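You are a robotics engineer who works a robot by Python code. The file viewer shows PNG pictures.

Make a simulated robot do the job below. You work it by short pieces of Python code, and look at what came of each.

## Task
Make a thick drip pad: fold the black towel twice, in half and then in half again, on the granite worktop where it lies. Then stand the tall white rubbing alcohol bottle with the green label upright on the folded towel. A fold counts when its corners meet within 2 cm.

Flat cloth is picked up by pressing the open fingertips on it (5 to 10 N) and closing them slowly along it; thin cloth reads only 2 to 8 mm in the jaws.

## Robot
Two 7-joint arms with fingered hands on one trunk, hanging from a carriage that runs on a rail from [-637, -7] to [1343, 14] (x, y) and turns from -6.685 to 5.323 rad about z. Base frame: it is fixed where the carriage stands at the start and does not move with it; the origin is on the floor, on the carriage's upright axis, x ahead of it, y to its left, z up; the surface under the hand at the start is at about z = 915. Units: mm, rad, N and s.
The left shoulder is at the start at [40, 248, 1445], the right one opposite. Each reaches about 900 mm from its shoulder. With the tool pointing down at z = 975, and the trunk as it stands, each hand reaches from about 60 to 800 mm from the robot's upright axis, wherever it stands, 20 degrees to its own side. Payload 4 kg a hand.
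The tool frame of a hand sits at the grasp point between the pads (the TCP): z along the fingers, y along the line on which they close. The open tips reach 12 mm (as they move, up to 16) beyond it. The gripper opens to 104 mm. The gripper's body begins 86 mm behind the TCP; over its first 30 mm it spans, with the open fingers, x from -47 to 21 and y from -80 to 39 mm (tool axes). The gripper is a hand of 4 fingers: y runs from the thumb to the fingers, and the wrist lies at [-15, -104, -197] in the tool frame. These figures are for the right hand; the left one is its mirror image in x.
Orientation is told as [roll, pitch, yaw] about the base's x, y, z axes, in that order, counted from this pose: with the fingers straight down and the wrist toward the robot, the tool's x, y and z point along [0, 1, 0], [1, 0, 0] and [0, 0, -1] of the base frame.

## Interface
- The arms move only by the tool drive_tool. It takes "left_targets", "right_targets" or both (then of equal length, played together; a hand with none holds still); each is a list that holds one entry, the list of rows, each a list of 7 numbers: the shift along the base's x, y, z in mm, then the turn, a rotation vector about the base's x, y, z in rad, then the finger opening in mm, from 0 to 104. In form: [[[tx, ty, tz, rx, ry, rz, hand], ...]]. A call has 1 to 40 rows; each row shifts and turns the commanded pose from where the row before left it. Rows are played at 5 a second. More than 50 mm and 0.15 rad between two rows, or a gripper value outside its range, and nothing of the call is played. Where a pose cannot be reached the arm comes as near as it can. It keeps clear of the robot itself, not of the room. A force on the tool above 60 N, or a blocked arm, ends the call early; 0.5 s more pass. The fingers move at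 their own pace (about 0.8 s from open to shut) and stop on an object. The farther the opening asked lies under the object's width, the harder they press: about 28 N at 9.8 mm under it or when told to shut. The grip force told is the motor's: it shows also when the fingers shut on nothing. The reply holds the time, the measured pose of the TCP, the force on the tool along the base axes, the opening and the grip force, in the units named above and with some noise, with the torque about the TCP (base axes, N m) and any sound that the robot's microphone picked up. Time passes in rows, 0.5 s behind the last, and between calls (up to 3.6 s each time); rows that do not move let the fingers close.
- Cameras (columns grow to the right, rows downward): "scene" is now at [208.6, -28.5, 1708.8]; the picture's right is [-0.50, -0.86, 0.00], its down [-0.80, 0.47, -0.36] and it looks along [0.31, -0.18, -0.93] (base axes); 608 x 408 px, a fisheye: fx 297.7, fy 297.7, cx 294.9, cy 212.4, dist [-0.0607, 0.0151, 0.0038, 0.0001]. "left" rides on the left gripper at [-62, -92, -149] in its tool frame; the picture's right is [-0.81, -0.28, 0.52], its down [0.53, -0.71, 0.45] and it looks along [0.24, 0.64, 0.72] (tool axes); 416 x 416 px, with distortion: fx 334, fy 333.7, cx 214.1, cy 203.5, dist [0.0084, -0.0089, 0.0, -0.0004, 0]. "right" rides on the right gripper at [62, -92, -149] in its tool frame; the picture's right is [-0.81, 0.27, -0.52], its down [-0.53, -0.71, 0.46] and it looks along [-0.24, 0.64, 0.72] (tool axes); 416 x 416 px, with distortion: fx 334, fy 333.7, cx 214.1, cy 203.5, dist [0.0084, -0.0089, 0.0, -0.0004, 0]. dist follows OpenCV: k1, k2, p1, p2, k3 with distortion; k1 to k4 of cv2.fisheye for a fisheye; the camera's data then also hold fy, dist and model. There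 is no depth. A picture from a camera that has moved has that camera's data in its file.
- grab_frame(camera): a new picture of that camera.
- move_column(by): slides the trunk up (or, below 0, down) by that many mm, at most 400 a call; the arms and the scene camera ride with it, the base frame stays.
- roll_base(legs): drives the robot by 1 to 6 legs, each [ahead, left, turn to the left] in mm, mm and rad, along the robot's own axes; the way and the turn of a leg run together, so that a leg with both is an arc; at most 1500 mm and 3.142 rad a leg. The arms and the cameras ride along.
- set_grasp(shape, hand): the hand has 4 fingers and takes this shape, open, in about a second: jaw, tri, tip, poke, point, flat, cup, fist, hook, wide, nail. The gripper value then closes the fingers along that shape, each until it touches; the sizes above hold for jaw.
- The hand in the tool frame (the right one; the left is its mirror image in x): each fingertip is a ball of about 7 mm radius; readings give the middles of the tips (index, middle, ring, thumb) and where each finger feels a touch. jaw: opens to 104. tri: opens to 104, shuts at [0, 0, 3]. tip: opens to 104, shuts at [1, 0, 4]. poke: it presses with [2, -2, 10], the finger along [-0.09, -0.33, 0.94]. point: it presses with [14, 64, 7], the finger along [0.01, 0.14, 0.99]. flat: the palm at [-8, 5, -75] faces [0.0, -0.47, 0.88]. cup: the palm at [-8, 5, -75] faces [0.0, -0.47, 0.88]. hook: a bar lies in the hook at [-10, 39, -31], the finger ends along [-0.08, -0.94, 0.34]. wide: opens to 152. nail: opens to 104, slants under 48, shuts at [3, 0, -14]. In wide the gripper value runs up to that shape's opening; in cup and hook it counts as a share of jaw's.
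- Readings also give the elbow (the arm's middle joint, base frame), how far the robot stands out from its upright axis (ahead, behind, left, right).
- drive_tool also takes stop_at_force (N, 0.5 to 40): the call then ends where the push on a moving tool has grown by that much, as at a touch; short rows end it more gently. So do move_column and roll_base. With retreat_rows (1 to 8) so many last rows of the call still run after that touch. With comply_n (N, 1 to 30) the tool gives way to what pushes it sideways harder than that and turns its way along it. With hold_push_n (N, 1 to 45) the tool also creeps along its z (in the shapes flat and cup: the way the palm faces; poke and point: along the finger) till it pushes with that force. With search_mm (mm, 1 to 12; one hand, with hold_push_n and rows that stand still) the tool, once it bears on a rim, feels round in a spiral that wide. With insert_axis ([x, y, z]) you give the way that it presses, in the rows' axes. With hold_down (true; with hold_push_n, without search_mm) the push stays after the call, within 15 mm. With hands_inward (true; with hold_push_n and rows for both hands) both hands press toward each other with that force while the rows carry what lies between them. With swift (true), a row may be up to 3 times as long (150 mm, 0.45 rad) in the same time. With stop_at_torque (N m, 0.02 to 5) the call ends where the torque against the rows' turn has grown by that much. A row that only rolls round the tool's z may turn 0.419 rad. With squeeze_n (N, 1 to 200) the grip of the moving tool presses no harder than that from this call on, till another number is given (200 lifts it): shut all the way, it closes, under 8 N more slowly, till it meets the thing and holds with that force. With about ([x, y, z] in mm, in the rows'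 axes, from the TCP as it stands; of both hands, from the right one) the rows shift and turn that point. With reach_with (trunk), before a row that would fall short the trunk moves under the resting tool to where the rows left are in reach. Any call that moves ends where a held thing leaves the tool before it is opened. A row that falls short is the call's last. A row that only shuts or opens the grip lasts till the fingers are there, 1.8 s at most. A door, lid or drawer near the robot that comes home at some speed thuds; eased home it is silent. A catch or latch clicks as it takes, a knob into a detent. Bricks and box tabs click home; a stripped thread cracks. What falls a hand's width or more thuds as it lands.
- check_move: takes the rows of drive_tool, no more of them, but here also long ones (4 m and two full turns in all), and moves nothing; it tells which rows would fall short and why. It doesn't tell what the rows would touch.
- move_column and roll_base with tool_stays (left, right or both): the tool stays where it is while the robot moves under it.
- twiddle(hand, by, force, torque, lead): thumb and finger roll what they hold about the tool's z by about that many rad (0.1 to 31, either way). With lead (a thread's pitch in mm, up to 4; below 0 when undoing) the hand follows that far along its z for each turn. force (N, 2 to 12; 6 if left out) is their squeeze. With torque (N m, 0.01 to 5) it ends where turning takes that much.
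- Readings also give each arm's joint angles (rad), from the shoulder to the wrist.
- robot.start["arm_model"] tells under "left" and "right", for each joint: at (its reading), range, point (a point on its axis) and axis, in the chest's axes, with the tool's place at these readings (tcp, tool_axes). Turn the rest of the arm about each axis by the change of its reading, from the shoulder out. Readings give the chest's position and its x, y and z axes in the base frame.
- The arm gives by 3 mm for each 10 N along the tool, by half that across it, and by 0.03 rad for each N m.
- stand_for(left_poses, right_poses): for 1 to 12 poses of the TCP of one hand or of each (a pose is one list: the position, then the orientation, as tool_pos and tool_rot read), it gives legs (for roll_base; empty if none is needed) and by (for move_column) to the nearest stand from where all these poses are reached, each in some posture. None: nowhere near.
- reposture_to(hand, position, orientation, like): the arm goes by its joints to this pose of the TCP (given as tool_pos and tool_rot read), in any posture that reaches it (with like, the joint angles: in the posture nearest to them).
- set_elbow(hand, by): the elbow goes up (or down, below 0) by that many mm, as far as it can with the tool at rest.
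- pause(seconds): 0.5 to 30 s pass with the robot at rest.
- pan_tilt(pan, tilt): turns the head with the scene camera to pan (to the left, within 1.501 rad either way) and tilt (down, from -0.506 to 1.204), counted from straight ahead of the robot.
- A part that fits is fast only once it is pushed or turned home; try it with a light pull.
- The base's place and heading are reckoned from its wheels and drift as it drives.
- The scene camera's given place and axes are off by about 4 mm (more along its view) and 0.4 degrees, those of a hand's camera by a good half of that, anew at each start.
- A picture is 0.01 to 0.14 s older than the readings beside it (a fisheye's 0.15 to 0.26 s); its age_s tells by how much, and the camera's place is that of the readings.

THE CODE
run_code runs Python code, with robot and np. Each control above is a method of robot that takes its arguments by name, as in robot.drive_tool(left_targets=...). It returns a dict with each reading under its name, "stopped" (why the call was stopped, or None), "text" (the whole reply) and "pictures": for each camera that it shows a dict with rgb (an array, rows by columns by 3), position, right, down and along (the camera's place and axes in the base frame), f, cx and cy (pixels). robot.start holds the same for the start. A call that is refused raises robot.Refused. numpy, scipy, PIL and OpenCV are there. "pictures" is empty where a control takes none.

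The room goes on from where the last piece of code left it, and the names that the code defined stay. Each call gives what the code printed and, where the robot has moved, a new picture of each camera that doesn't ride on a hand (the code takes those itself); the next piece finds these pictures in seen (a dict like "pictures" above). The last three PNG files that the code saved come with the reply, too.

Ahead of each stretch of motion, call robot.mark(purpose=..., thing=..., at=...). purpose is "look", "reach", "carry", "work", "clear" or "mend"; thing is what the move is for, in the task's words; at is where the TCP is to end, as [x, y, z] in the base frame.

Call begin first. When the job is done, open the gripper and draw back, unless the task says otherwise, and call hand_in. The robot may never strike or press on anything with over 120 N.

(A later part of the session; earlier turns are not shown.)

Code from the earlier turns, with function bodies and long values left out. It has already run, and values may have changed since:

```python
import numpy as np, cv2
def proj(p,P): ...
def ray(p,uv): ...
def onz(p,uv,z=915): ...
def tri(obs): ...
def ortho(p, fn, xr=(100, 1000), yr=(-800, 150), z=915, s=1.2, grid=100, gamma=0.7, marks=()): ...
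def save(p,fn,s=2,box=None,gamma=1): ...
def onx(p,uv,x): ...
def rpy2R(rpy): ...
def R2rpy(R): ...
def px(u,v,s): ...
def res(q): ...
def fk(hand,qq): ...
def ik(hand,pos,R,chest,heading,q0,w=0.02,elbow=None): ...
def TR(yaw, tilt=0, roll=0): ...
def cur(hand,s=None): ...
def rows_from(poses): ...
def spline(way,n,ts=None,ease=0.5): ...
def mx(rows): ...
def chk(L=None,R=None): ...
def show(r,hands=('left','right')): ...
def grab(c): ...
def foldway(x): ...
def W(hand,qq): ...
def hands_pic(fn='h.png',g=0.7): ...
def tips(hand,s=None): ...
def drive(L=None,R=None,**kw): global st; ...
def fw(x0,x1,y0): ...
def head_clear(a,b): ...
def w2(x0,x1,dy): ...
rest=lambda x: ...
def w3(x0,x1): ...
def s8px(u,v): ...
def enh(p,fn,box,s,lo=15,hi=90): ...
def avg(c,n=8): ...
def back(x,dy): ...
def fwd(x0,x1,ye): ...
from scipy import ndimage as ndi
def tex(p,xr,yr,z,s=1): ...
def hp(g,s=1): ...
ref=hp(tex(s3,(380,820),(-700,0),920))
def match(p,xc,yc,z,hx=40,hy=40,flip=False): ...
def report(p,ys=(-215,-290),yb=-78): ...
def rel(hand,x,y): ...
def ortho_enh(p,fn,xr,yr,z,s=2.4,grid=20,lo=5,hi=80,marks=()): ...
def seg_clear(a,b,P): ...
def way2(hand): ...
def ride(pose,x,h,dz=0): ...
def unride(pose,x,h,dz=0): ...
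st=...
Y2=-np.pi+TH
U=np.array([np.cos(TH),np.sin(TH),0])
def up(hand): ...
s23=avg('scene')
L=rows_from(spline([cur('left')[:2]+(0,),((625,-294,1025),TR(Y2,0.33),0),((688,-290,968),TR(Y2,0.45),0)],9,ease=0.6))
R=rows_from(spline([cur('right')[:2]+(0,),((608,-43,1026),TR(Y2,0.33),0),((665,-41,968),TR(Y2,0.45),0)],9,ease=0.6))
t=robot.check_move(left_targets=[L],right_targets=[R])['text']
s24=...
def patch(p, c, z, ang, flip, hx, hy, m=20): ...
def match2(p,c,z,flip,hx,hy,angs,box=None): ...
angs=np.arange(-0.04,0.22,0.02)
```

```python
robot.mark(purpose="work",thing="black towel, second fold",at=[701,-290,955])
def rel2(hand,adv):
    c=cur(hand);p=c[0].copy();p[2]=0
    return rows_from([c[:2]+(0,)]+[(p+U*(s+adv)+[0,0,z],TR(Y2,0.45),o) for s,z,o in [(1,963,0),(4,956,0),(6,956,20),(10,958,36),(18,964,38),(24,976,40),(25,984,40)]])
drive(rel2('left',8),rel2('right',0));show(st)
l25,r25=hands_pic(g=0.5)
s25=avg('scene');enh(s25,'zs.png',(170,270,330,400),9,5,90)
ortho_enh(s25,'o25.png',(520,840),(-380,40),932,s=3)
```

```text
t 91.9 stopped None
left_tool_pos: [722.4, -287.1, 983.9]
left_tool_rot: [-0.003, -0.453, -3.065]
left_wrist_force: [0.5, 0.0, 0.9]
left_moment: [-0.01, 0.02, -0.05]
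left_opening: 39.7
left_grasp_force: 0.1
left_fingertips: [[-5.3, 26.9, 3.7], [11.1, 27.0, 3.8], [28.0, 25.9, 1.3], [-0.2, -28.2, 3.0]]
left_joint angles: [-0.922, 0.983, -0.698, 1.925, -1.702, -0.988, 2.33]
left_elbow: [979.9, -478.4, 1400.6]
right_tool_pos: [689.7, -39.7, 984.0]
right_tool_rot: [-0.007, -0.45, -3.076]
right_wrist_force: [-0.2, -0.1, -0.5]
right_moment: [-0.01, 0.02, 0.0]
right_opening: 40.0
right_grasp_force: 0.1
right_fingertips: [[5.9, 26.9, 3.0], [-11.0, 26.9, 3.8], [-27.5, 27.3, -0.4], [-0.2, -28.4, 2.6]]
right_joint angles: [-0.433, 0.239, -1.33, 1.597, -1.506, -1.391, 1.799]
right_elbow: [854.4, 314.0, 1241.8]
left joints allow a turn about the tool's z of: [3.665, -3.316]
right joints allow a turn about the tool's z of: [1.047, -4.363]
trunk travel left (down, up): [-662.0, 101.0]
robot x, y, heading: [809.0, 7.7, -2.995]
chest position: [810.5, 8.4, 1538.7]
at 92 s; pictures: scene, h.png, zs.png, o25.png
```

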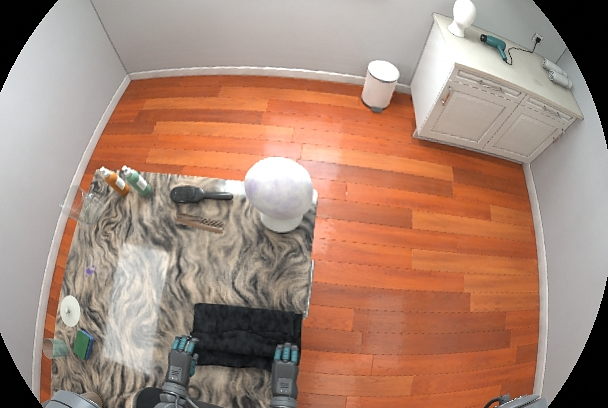

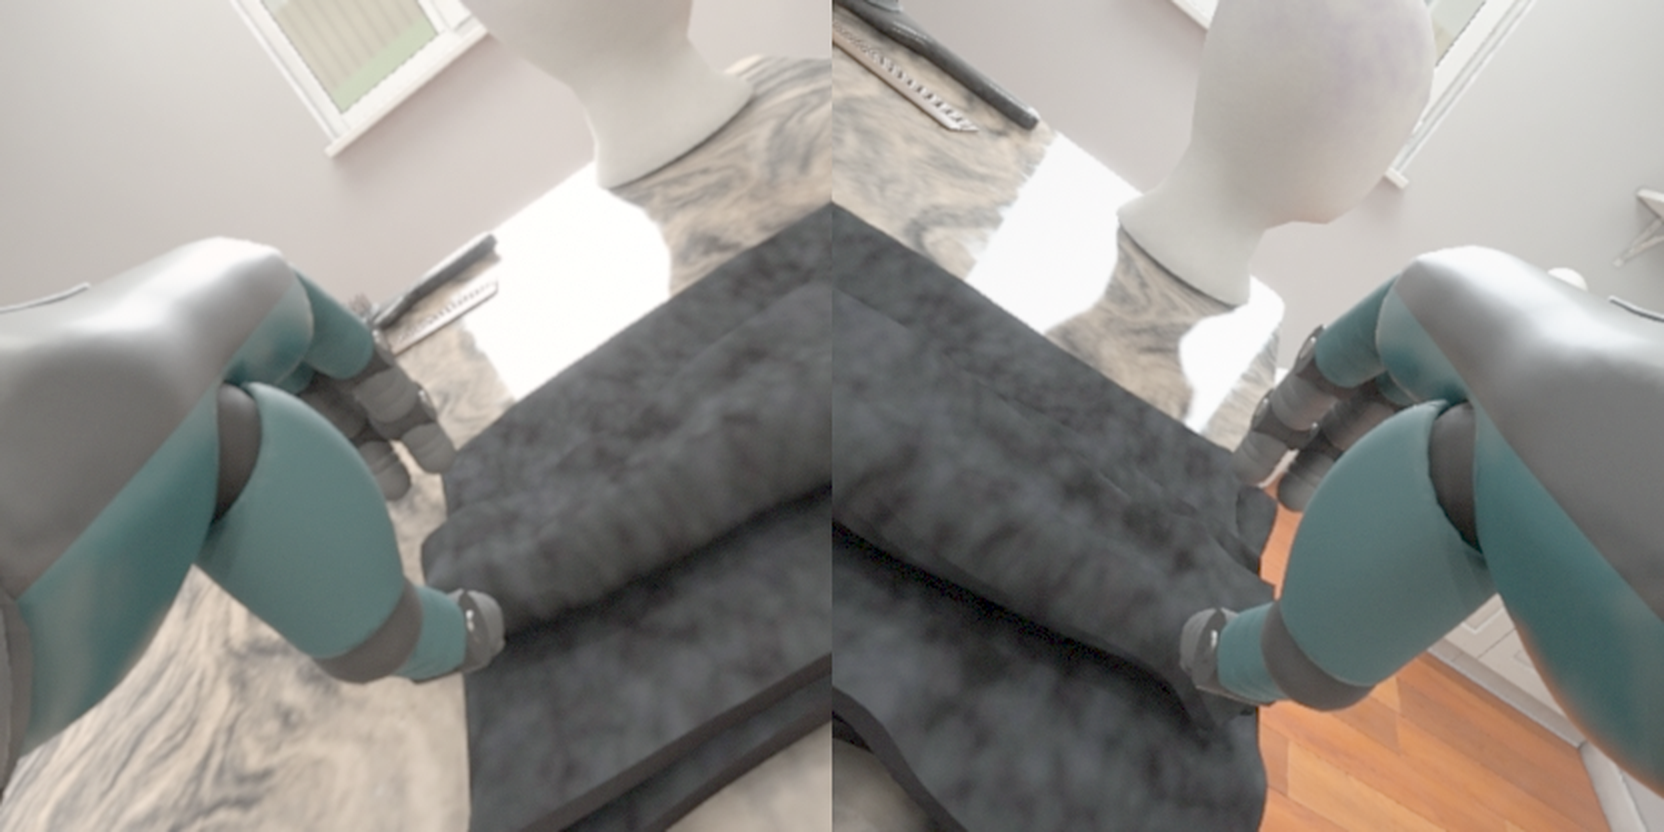

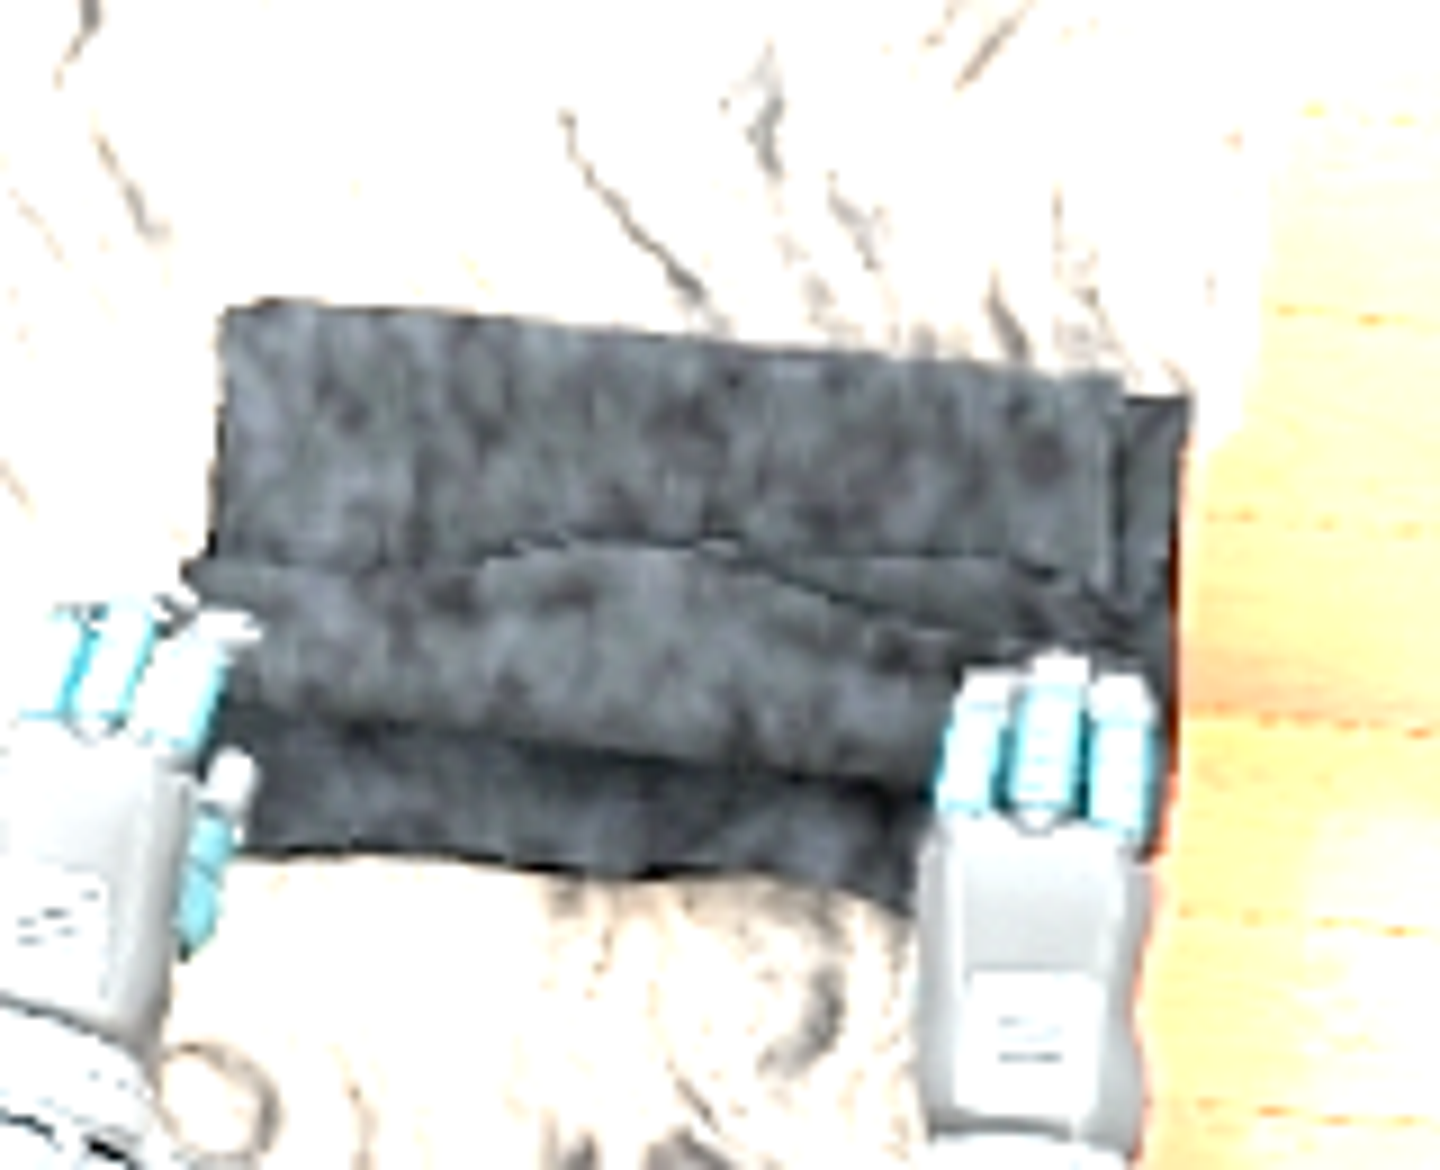

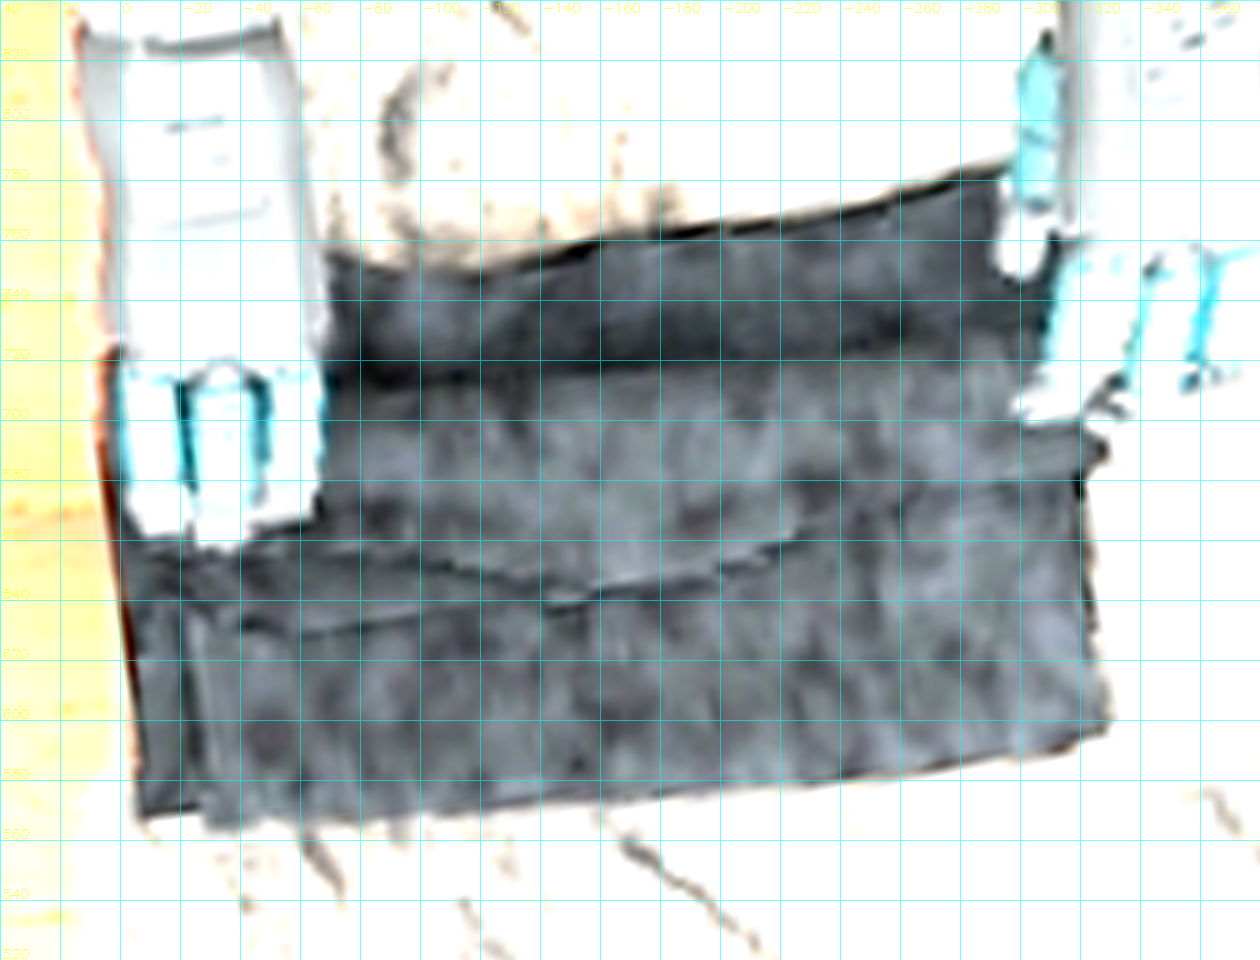

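```python
l25=avg('left');r25=avg('right')
def gpatch(p,x,y,z,hx,hy,off=(0,0)):
    DX,DY=np.meshgrid(np.arange(-hx-10,hx+10),np.arange(-hy-10,hy+10),indexing='ij')
    uv=proj(p,np.c_[DX.ravel()+x+off[0],DY.ravel()+y+off[1],np.full(DX.size,z)]).reshape(*DX.shape,2).astype(np.float32)
    if np.isnan(uv).any() or uv[10:-10,10:-10].min()<0 or uv[10:-10,10:-10,0].max()>p['rgb'].shape[1]-1 or uv[10:-10,10:-10,1].max()>p['rgb'].shape[0]-1: return None
    g=cv2.remap(p['rgb'].astype(np.float32).mean(2),uv[...,0],uv[...,1],cv2.INTER_CUBIC,borderMode=cv2.BORDER_REPLICATE)
    g=np.clip(g,0,np.percentile(g[10:-10,10:-10],99.5))
    g=(ndi.gaussian_filter(g,1.6)-ndi.gaussian_filter(g,7))[10:-10,10:-10];g-=g.mean();return g/np.linalg.norm(g)
def height(pa,pb,x,y,hx=9,hy=25,off=(0,0),zs=np.arange(912,965,1.0)):
    b=(-1,None)
    for z in zs:
        a=gpatch(pa,x,y,z,hx,hy,off);c=gpatch(pb,x,y,z,hx,hy)
        if a is None or c is None: continue
        s=float((a*c).sum())
        if s>b[0]: b=(round(s,2),z)
    return b
for y,cam in [(-110,r25),(-160,r25),(-190,l25),(-250,l25)]:
    print(y,[(x,)+height(s25,cam,x,y,off=(4,-2)) for x in (590,605,620,640,660,680,700,735)])
print([(x,)+height(l25,r25,x,-168) for x in (590,605,620,640,660,680,700,735)])
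```

```text
-110 [(590, 0.9, np.float64(936.0)), (605, 0.87, np.float64(934.0)), (620, 0.5, np.float64(917.0)), (640, 0.35, np.float64(913.0)), (660, 0.91, np.float64(946.0)), (680, 0.91, np.float64(946.0)), (700, 0.68, np.float64(946.0)), (735, -1, None)]
-160 [(590, 0.59, np.float64(937.0)), (605, 0.91, np.float64(935.0)), (620, 0.31, np.float64(937.0)), (640, 0.12, np.float64(959.0)), (660, -1, None), (680, -1, None), (700, -1, None), (735, -1, None)]
-190 [(590, 0.66, np.float64(941.0)), (605, 0.74, np.float64(940.0)), (620, 0.37, np.float64(937.0)), (640, 0.54, np.float64(951.0)), (660, 0.73, np.float64(951.0)), (680, -1, None), (700, -1, None), (735, -1, None)]
-250 [(590, 0.39, np.float64(912.0)), (605, 0.83, np.float64(941.0)), (620, 0.93, np.float64(939.0)), (640, 0.82, np.float64(939.0)), (660, 0.47, np.float64(931.0)), (680, 0.88, np.float64(952.0)), (700, 0.6, np.float64(955.0)), (735, 0.64, np.float64(930.0))]
[(590, 0.59, np.float64(964.0)), (605, 0.31, np.float64(956.0)), (620, 0.31, np.float64(961.0)), (640, -1, None), (660, -1, None), (680, -1, None), (700, -1, None), (735, -1, None)]
at 92 s; pictures: none, as the robot has not moved
```

```python
robot.mark(purpose="work",thing="black towel, hold the pad and open the hem",at=[634,-285,938])
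L=rows_from(spline([cur('left'),((665,-286,982),TR(Y2,0.18),32),((634,-285,966),TR(Y2,0),30),((634,-285,947),TR(Y2,0),30)],9,ts=[0,4,7,9],ease=0.3))
R=rows_from(spline([cur('right'),((680,-80,986),TR(Y2,0.1),90),((673,-102,975),TR(Y2,-0.12),104),((673,-102,957),TR(Y2,-0.12),104)],9,ts=[0,4,7,9],ease=0.3))
print(mx(L),mx(R))
t=robot.check_move(left_targets=[L+[[0,0,-10,0,0,0,30],[0,0,0,0,0,0,30]]],right_targets=[R+[[0,0,-8,0,0,0,104],[150,10,0,0,0,0,104]]])['text'];print(t[:300])
if t.startswith('every'):
    drive(L,R)
    drive(L=[[0,0,-4,0,0,0,30]]+[[0,0,0,0,0,0,30]]*4,hold_push_n=10,hold_down=True);show(st)
    print(np.round(tips('left'),1),np.round(tips('right'),1))
    l26,r26=hands_pic(g=0.5)
    s26=avg('scene');ortho_enh(s26,'o26.png',(520,840),(-380,40),932,s=3)
```

```text
(np.float64(15.9), np.float64(0.078)) (np.float64(11.6), np.float64(0.1))
every row is in reach
left fingertips at the last pose, as now bent (base frame): [[606.0, -281.0, 933.0], [607.0, -298.0, 933.0], [608.0, -315.0, 936.0], [661.0, -284.0, 934.0]]
right fingertips at the last pose, as now bent (base frame): [[798.0, -101.0, 942.0], [797.0, -84.0, 942.0], [795.0, -68.
t 95.6 stopped None
left_tool_pos: [631.7, -284.0, 937.1]
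left_tool_rot: [0.0, -0.006, -3.074]
left_wrist_force: [-0.5, -1.2, 8.2]
left_mean force: [-0.26, 0.22, 6.03]
left_still pressing with: 10
left_moment: [-0.06, 0.06, 0.01]
left_opening: 31.0
left_grasp_force: 0.1
left_fingertips: [[-6.0, 22.0, 3.3], [11.5, 22.2, 4.2], [27.4, 22.1, -0.1], [-0.1, -22.6, 3.2]]
left_joint angles: [-0.579, 0.967, -0.668, 2.009, -0.579, -0.688, 1.464]
left_elbow: [929.7, -483.2, 1355.6]
right_tool_pos: [673.8, -102.5, 956.8]
right_tool_rot: [0.003, 0.115, -3.07]
right_wrist_force: [0.1, -0.1, -0.3]
right_mean force: [0.13, -0.04, 0.19]
right_moment: [0.0, 0.0, -0.02]
right_opening: 96.4
right_grasp_force: 0.0
right_fingertips: [[6.3, 58.8, 3.9], [-11.3, 58.9, 4.0], [-27.6, 58.8, -0.1], [-0.9, -59.8, 1.2]]
right_joint angles: [-0.398, 0.04, -1.103, 1.665, -0.846, -1.272, 1.297]
right_elbow: [848.4, 250.8, 1236.0]
left joints allow a turn about the tool's z of: [1.047, -2.443]
trunk travel left (down, up): [-662.0, 101.0]
robot x, y, heading: [809.0, 7.7, -2.995]
chest position: [809.4, 8.8, 1540.8]
[[ 609.3 -279.5  933.9]
 [ 610.3 -297.   933. ]
 [ 611.5 -312.8  937.3]
 [ 654.2 -282.4  933.8]] [[ 616.4 -112.9  946.2]
 [ 615.1  -95.4  946. ]
 [ 613.6  -79.1  950.1]
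 [ 733.1  -97.3  962.5]]
at 97 s; pictures: scene, h.png, o26.png
```

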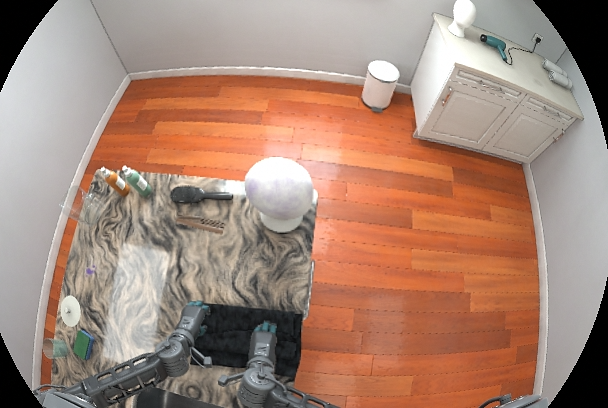

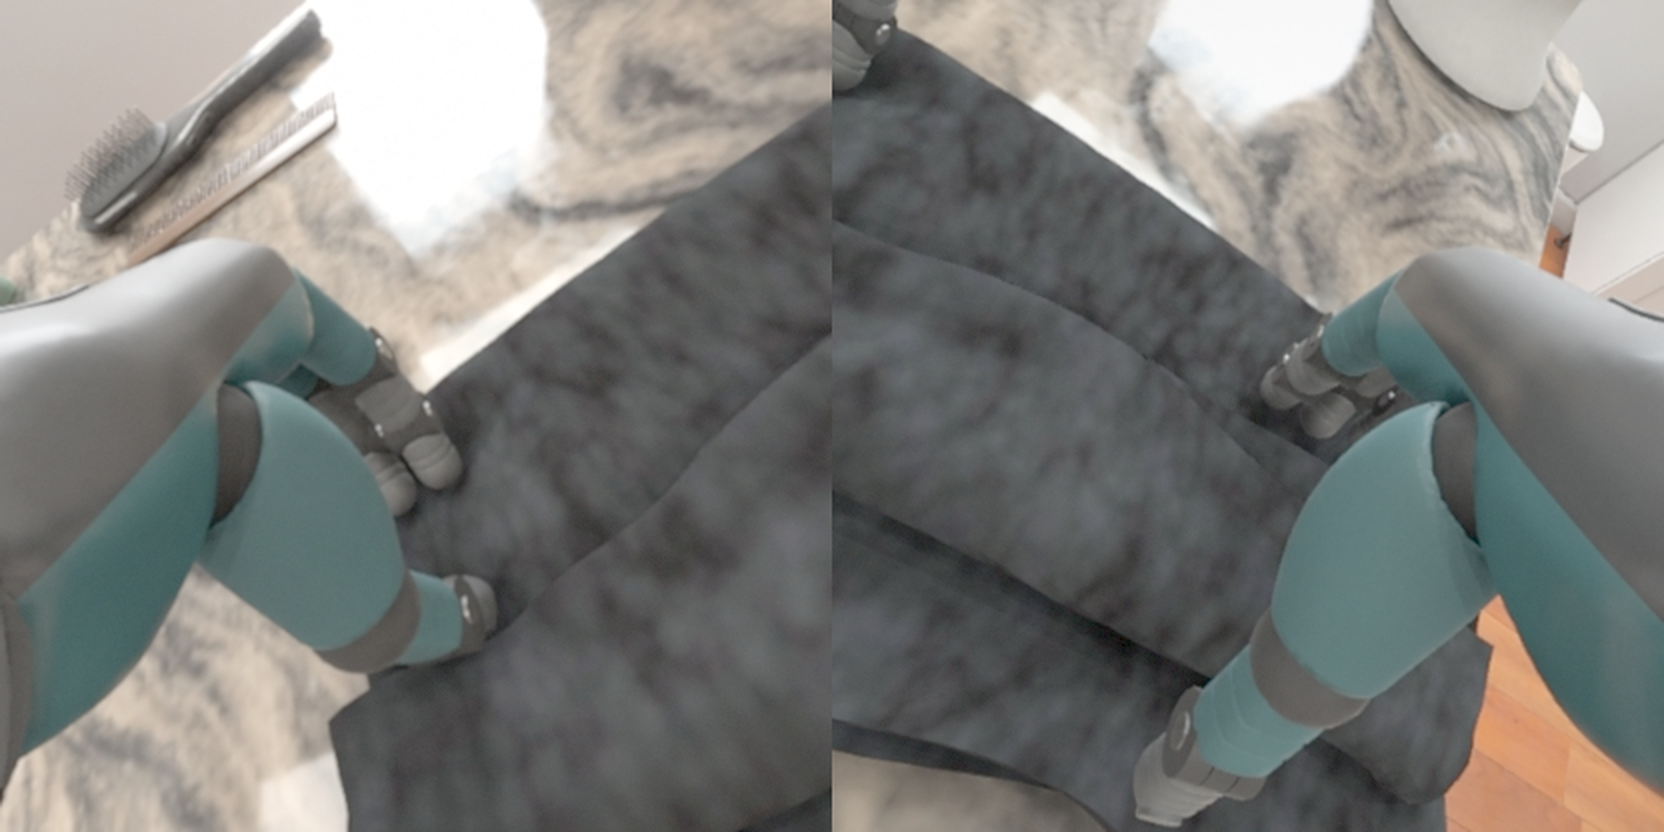

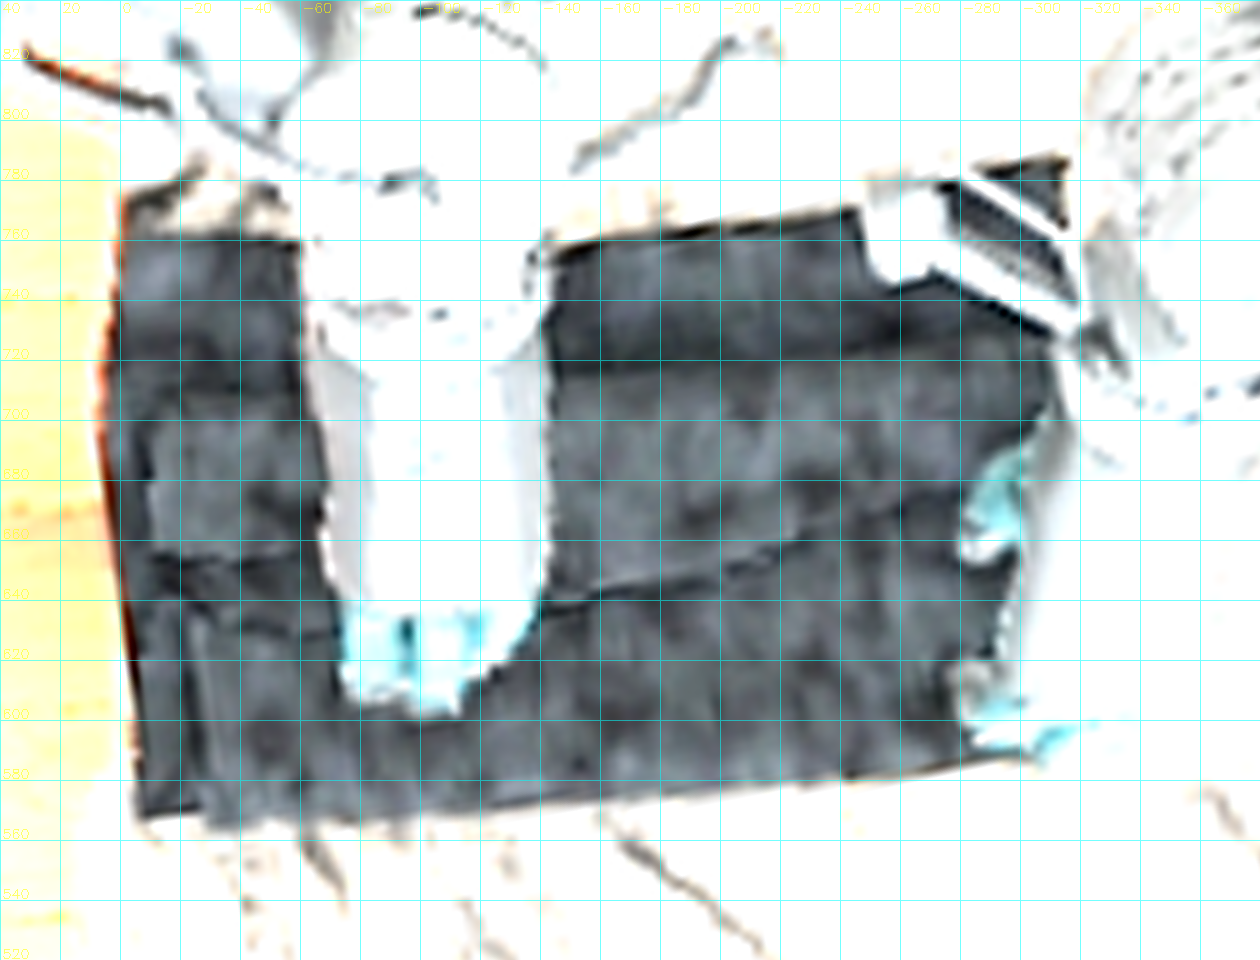

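```python
robot.mark(purpose="work",thing="black towel, open the hem of the second fold",at=[730,-98,948])
def urow(s,dz,o=104): return [float(U[0]*s),float(U[1]*s),dz,0,0,0,o]
drive(R=[urow(0,-5),urow(2,-3),urow(6,-1)]+[urow(8,0)]*6);print(st['right_tool_pos'],st['right_wrist_force'],st['left_wrist_force']);print(np.round(tips('right'),1))
l27,r27=hands_pic(g=0.5)
s27=avg('scene');ortho_enh(s27,'o27.png',(520,840),(-380,40),932,s=3)
```

```text
[730.1, -100.3, 947.7] [-0.7, 0.4, 0.8] [0.3, 0.3, 9.5]
[[ 674.3 -109.5  939. ]
 [ 671.4  -93.2  936.9]
 [ 669.9  -76.9  941. ]
 [ 789.4  -95.1  953.4]]
at 102 s; pictures: scene, h.png, o27.png
```

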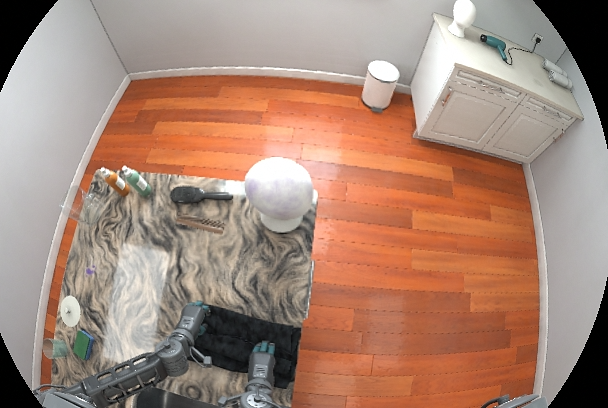

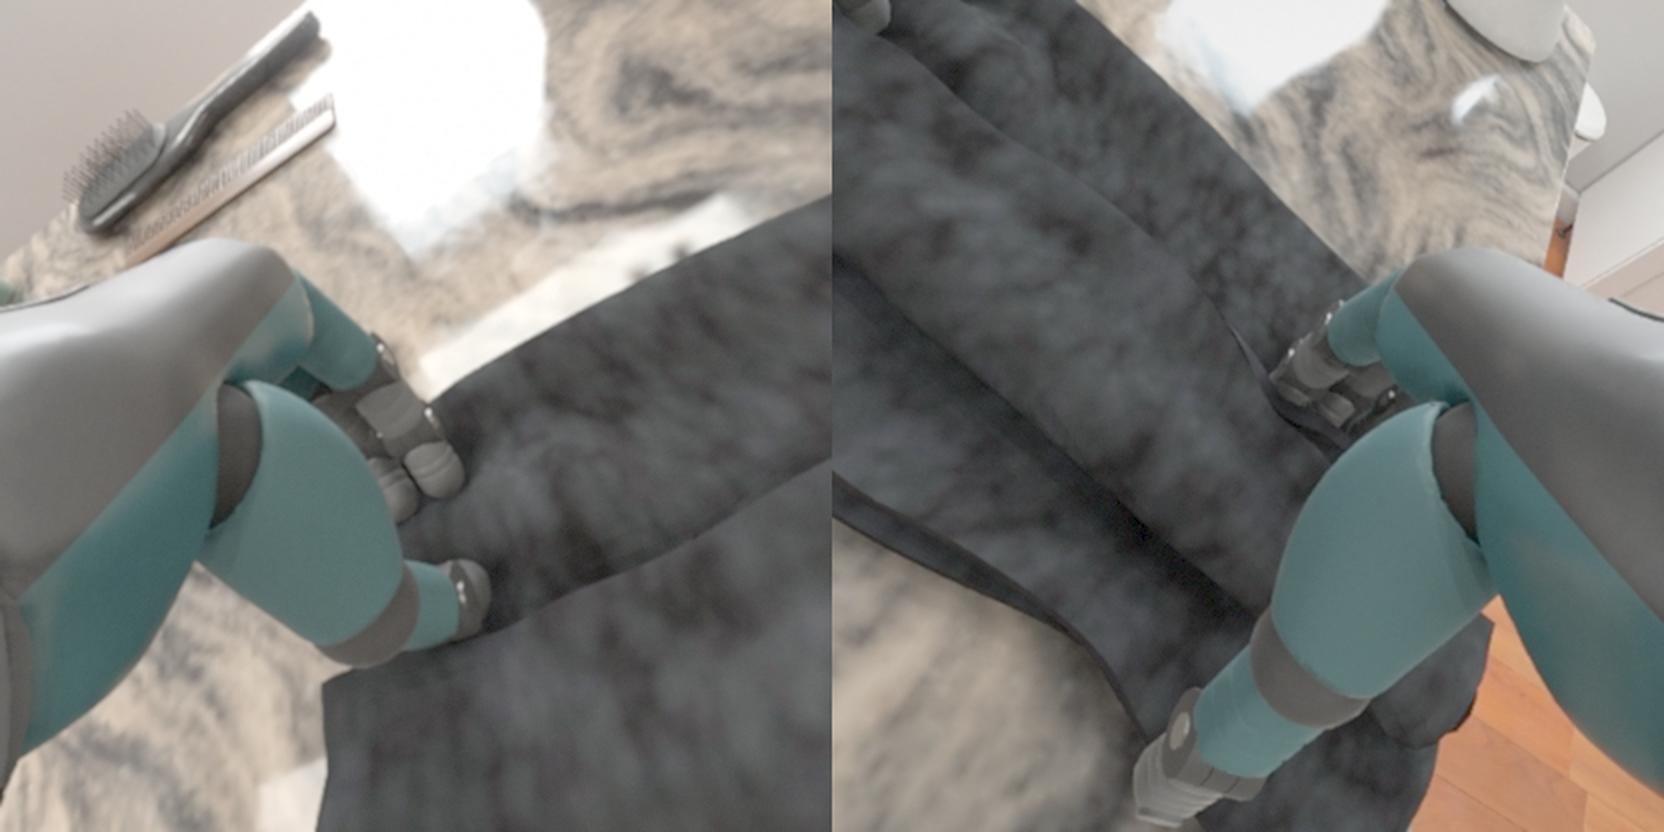

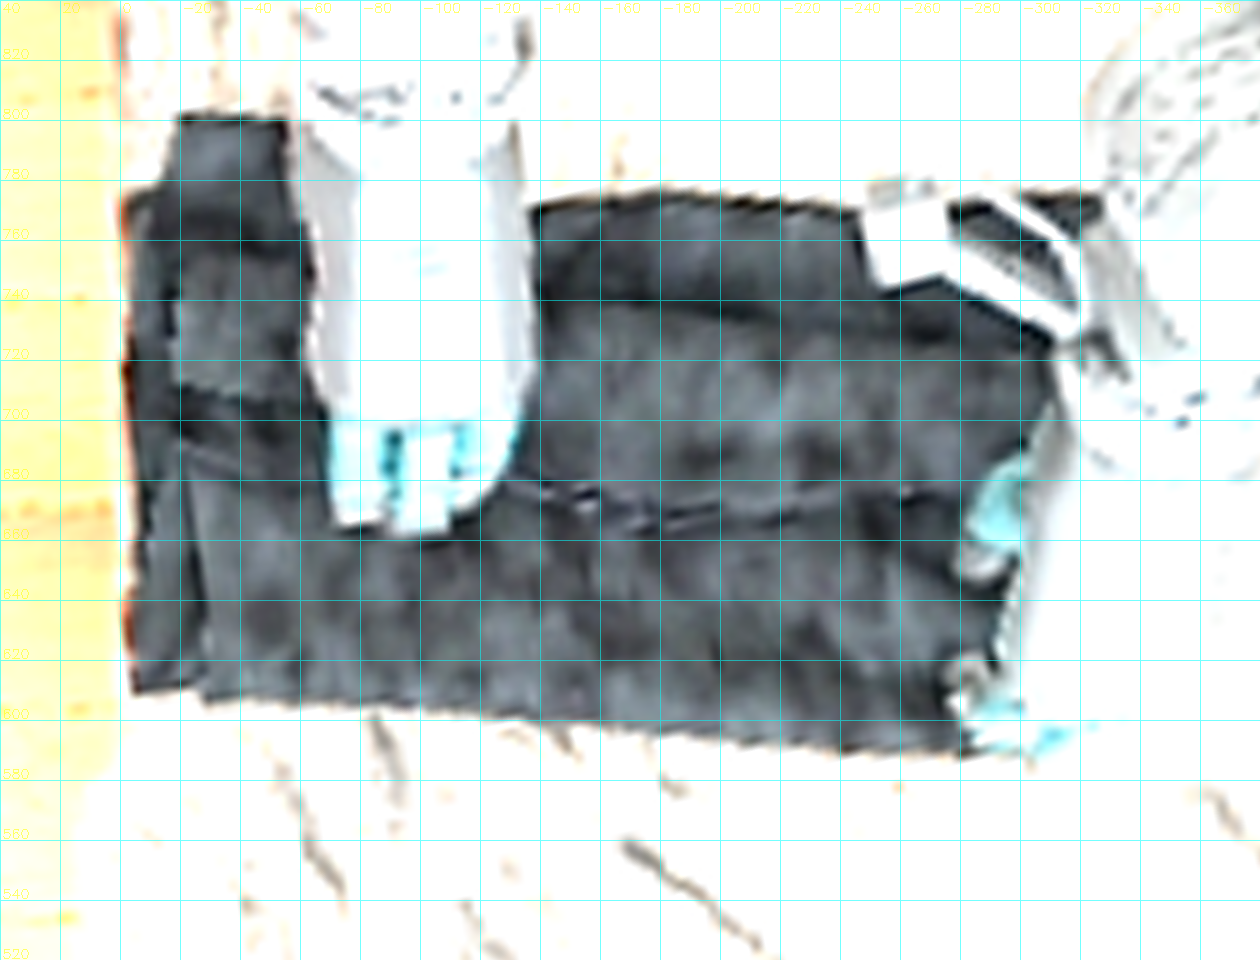

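```python
r27=avg('right');l27=avg('left')
enh(r27,'zr.png',(150,120,300,270),8,0,80)
enh(r27,'zr2.png',(0,0,416,416),3,0,80)
for y in (-130,-160,-200):
    print(y,[(x,)+height(s27,r27,x,y,hx=7,hy=16,off=(4,-2)) for x in (620,640,655,685,700,715,730,755)])
```

```text
-130 [(620, 0.84, np.float64(935.0)), (640, 0.83, np.float64(933.0)), (655, 0.95, np.float64(932.0)), (685, 0.61, np.float64(940.0)), (700, 0.44, np.float64(918.0)), (715, 0.67, np.float64(937.0)), (730, 0.82, np.float64(945.0)), (755, 0.04, np.float64(916.0))]
-160 [(620, 0.9, np.float64(936.0)), (640, 0.9, np.float64(932.0)), (655, 0.64, np.float64(935.0)), (685, 0.88, np.float64(946.0)), (700, 0.92, np.float64(943.0)), (715, 0.94, np.float64(948.0)), (730, 0.77, np.float64(936.0)), (755, 0.95, np.float64(923.0))]
-200 [(620, 0.83, np.float64(934.0)), (640, 0.91, np.float64(932.0)), (655, 0.62, np.float64(918.0)), (685, 0.96, np.float64(944.0)), (700, 0.91, np.float64(947.0)), (715, 0.96, np.float64(948.0)), (730, 0.89, np.float64(935.0)), (755, -1, None)]
at 106 s; pictures: zr.png, zr2.png
```

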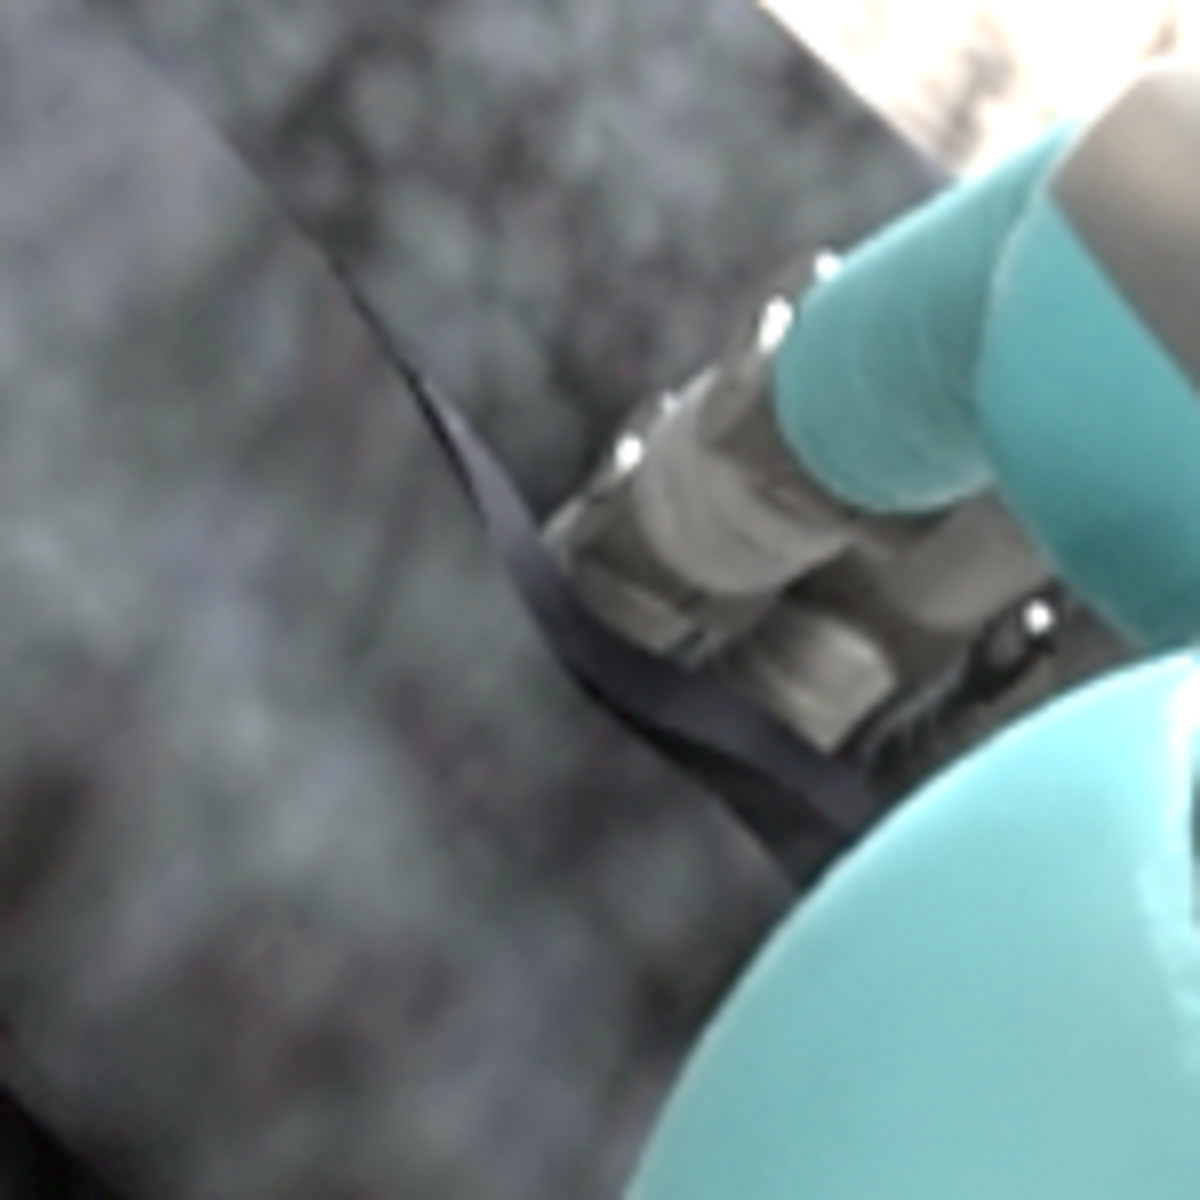

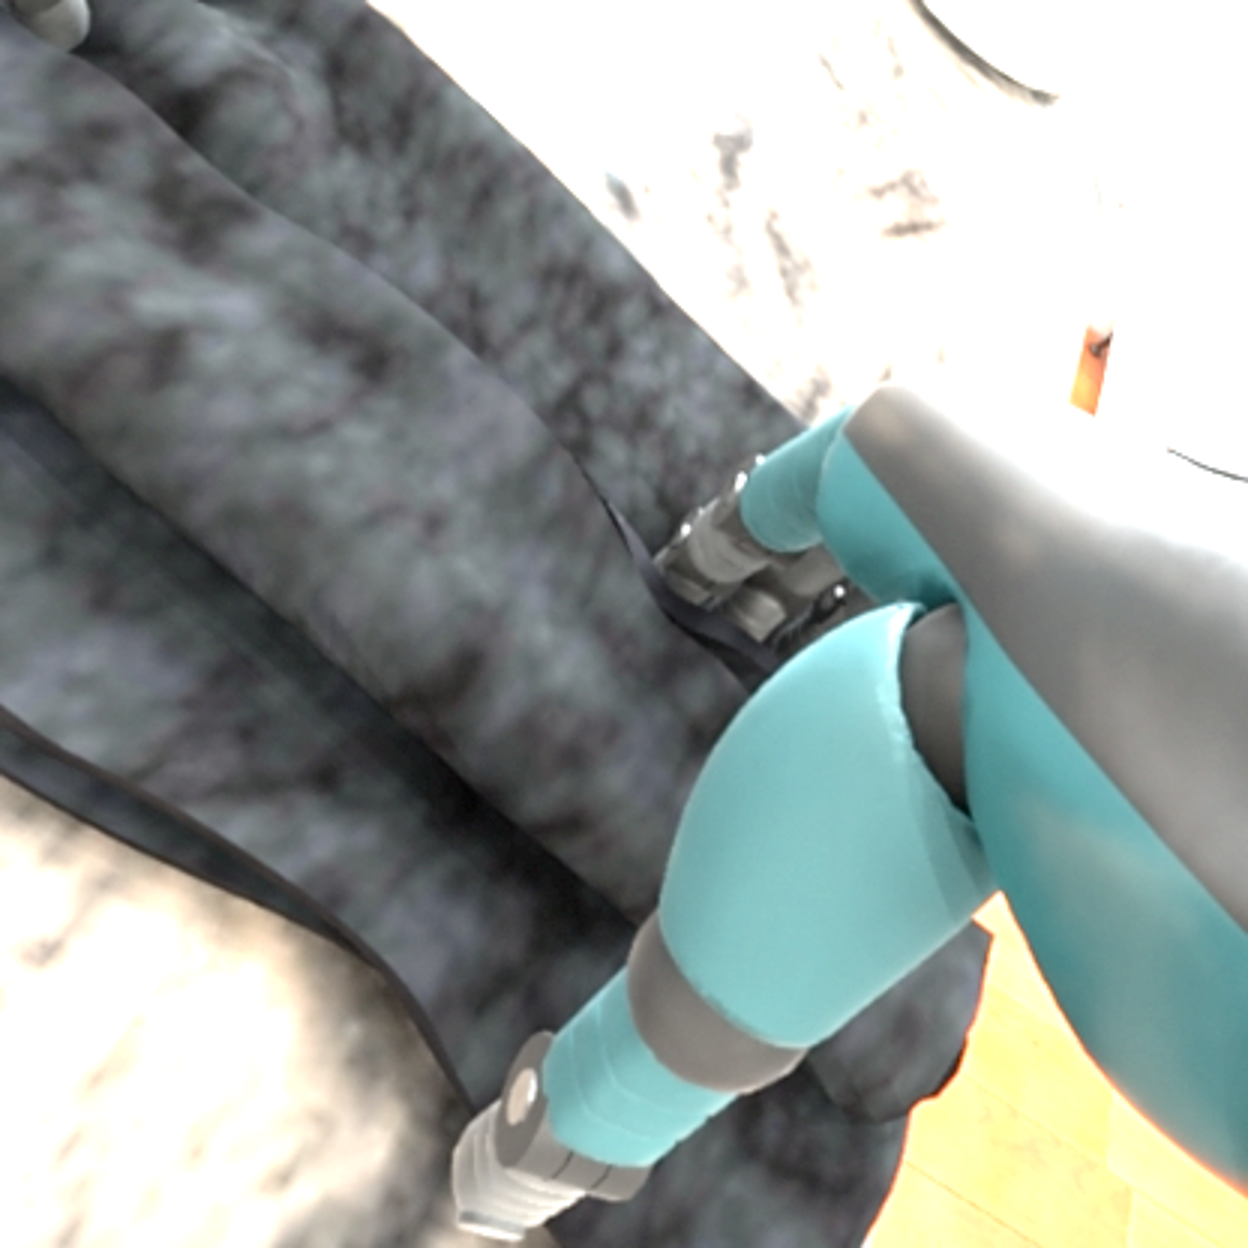

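```python
FT=np.array([-2.5,58.8,4.0])
def ftpose(f,tilt,o=104,yaw=None):
    R=TR(Y2 if yaw is None else yaw,tilt);return (np.array(f,float)-R@FT,R,o)
c=cur('right');f0=c[0]+c[1]@FT;print(f0)
robot.mark(purpose="work",thing="black towel, open the hem of the second fold",at=[765,-98,985])
ps=[c[:2]+(104,)]+[ftpose(f0+np.array([s,0,dz]),t) for s,dz,t in [(5,3,-0.17),(10,7,-0.22),(16,12,-0.27),(23,17,-0.32),(31,21,-0.36),(39,24,-0.38)]]
R=rows_from(ps);print(mx(R));chk(R=R)
drive(R=R);print(st['right_tool_pos'],st['right_wrist_force'],st['left_wrist_force']);print(np.round(tips('right'),1))
l28,r28=hands_pic(g=0.5)
s28=avg('scene');ortho_enh(s28,'o28.png',(560,860),(-380,40),932,s=3)
```

```text
[ 672.11871508 -101.96376215  936.97188302]
(np.float64(9.8), np.float64(0.055))
every row is in reach
[764.5, -98.6, 987.5] [0.5, 0.0, 0.8] [-1.3, 0.7, 9.5]
[[ 710.9 -108.2  963.9]
 [ 710.7  -91.2  961.7]
 [ 708.1  -75.   965.5]
 [ 820.2  -93.6 1008.8]]
at 109 s; pictures: scene, h.png, o28.png
```

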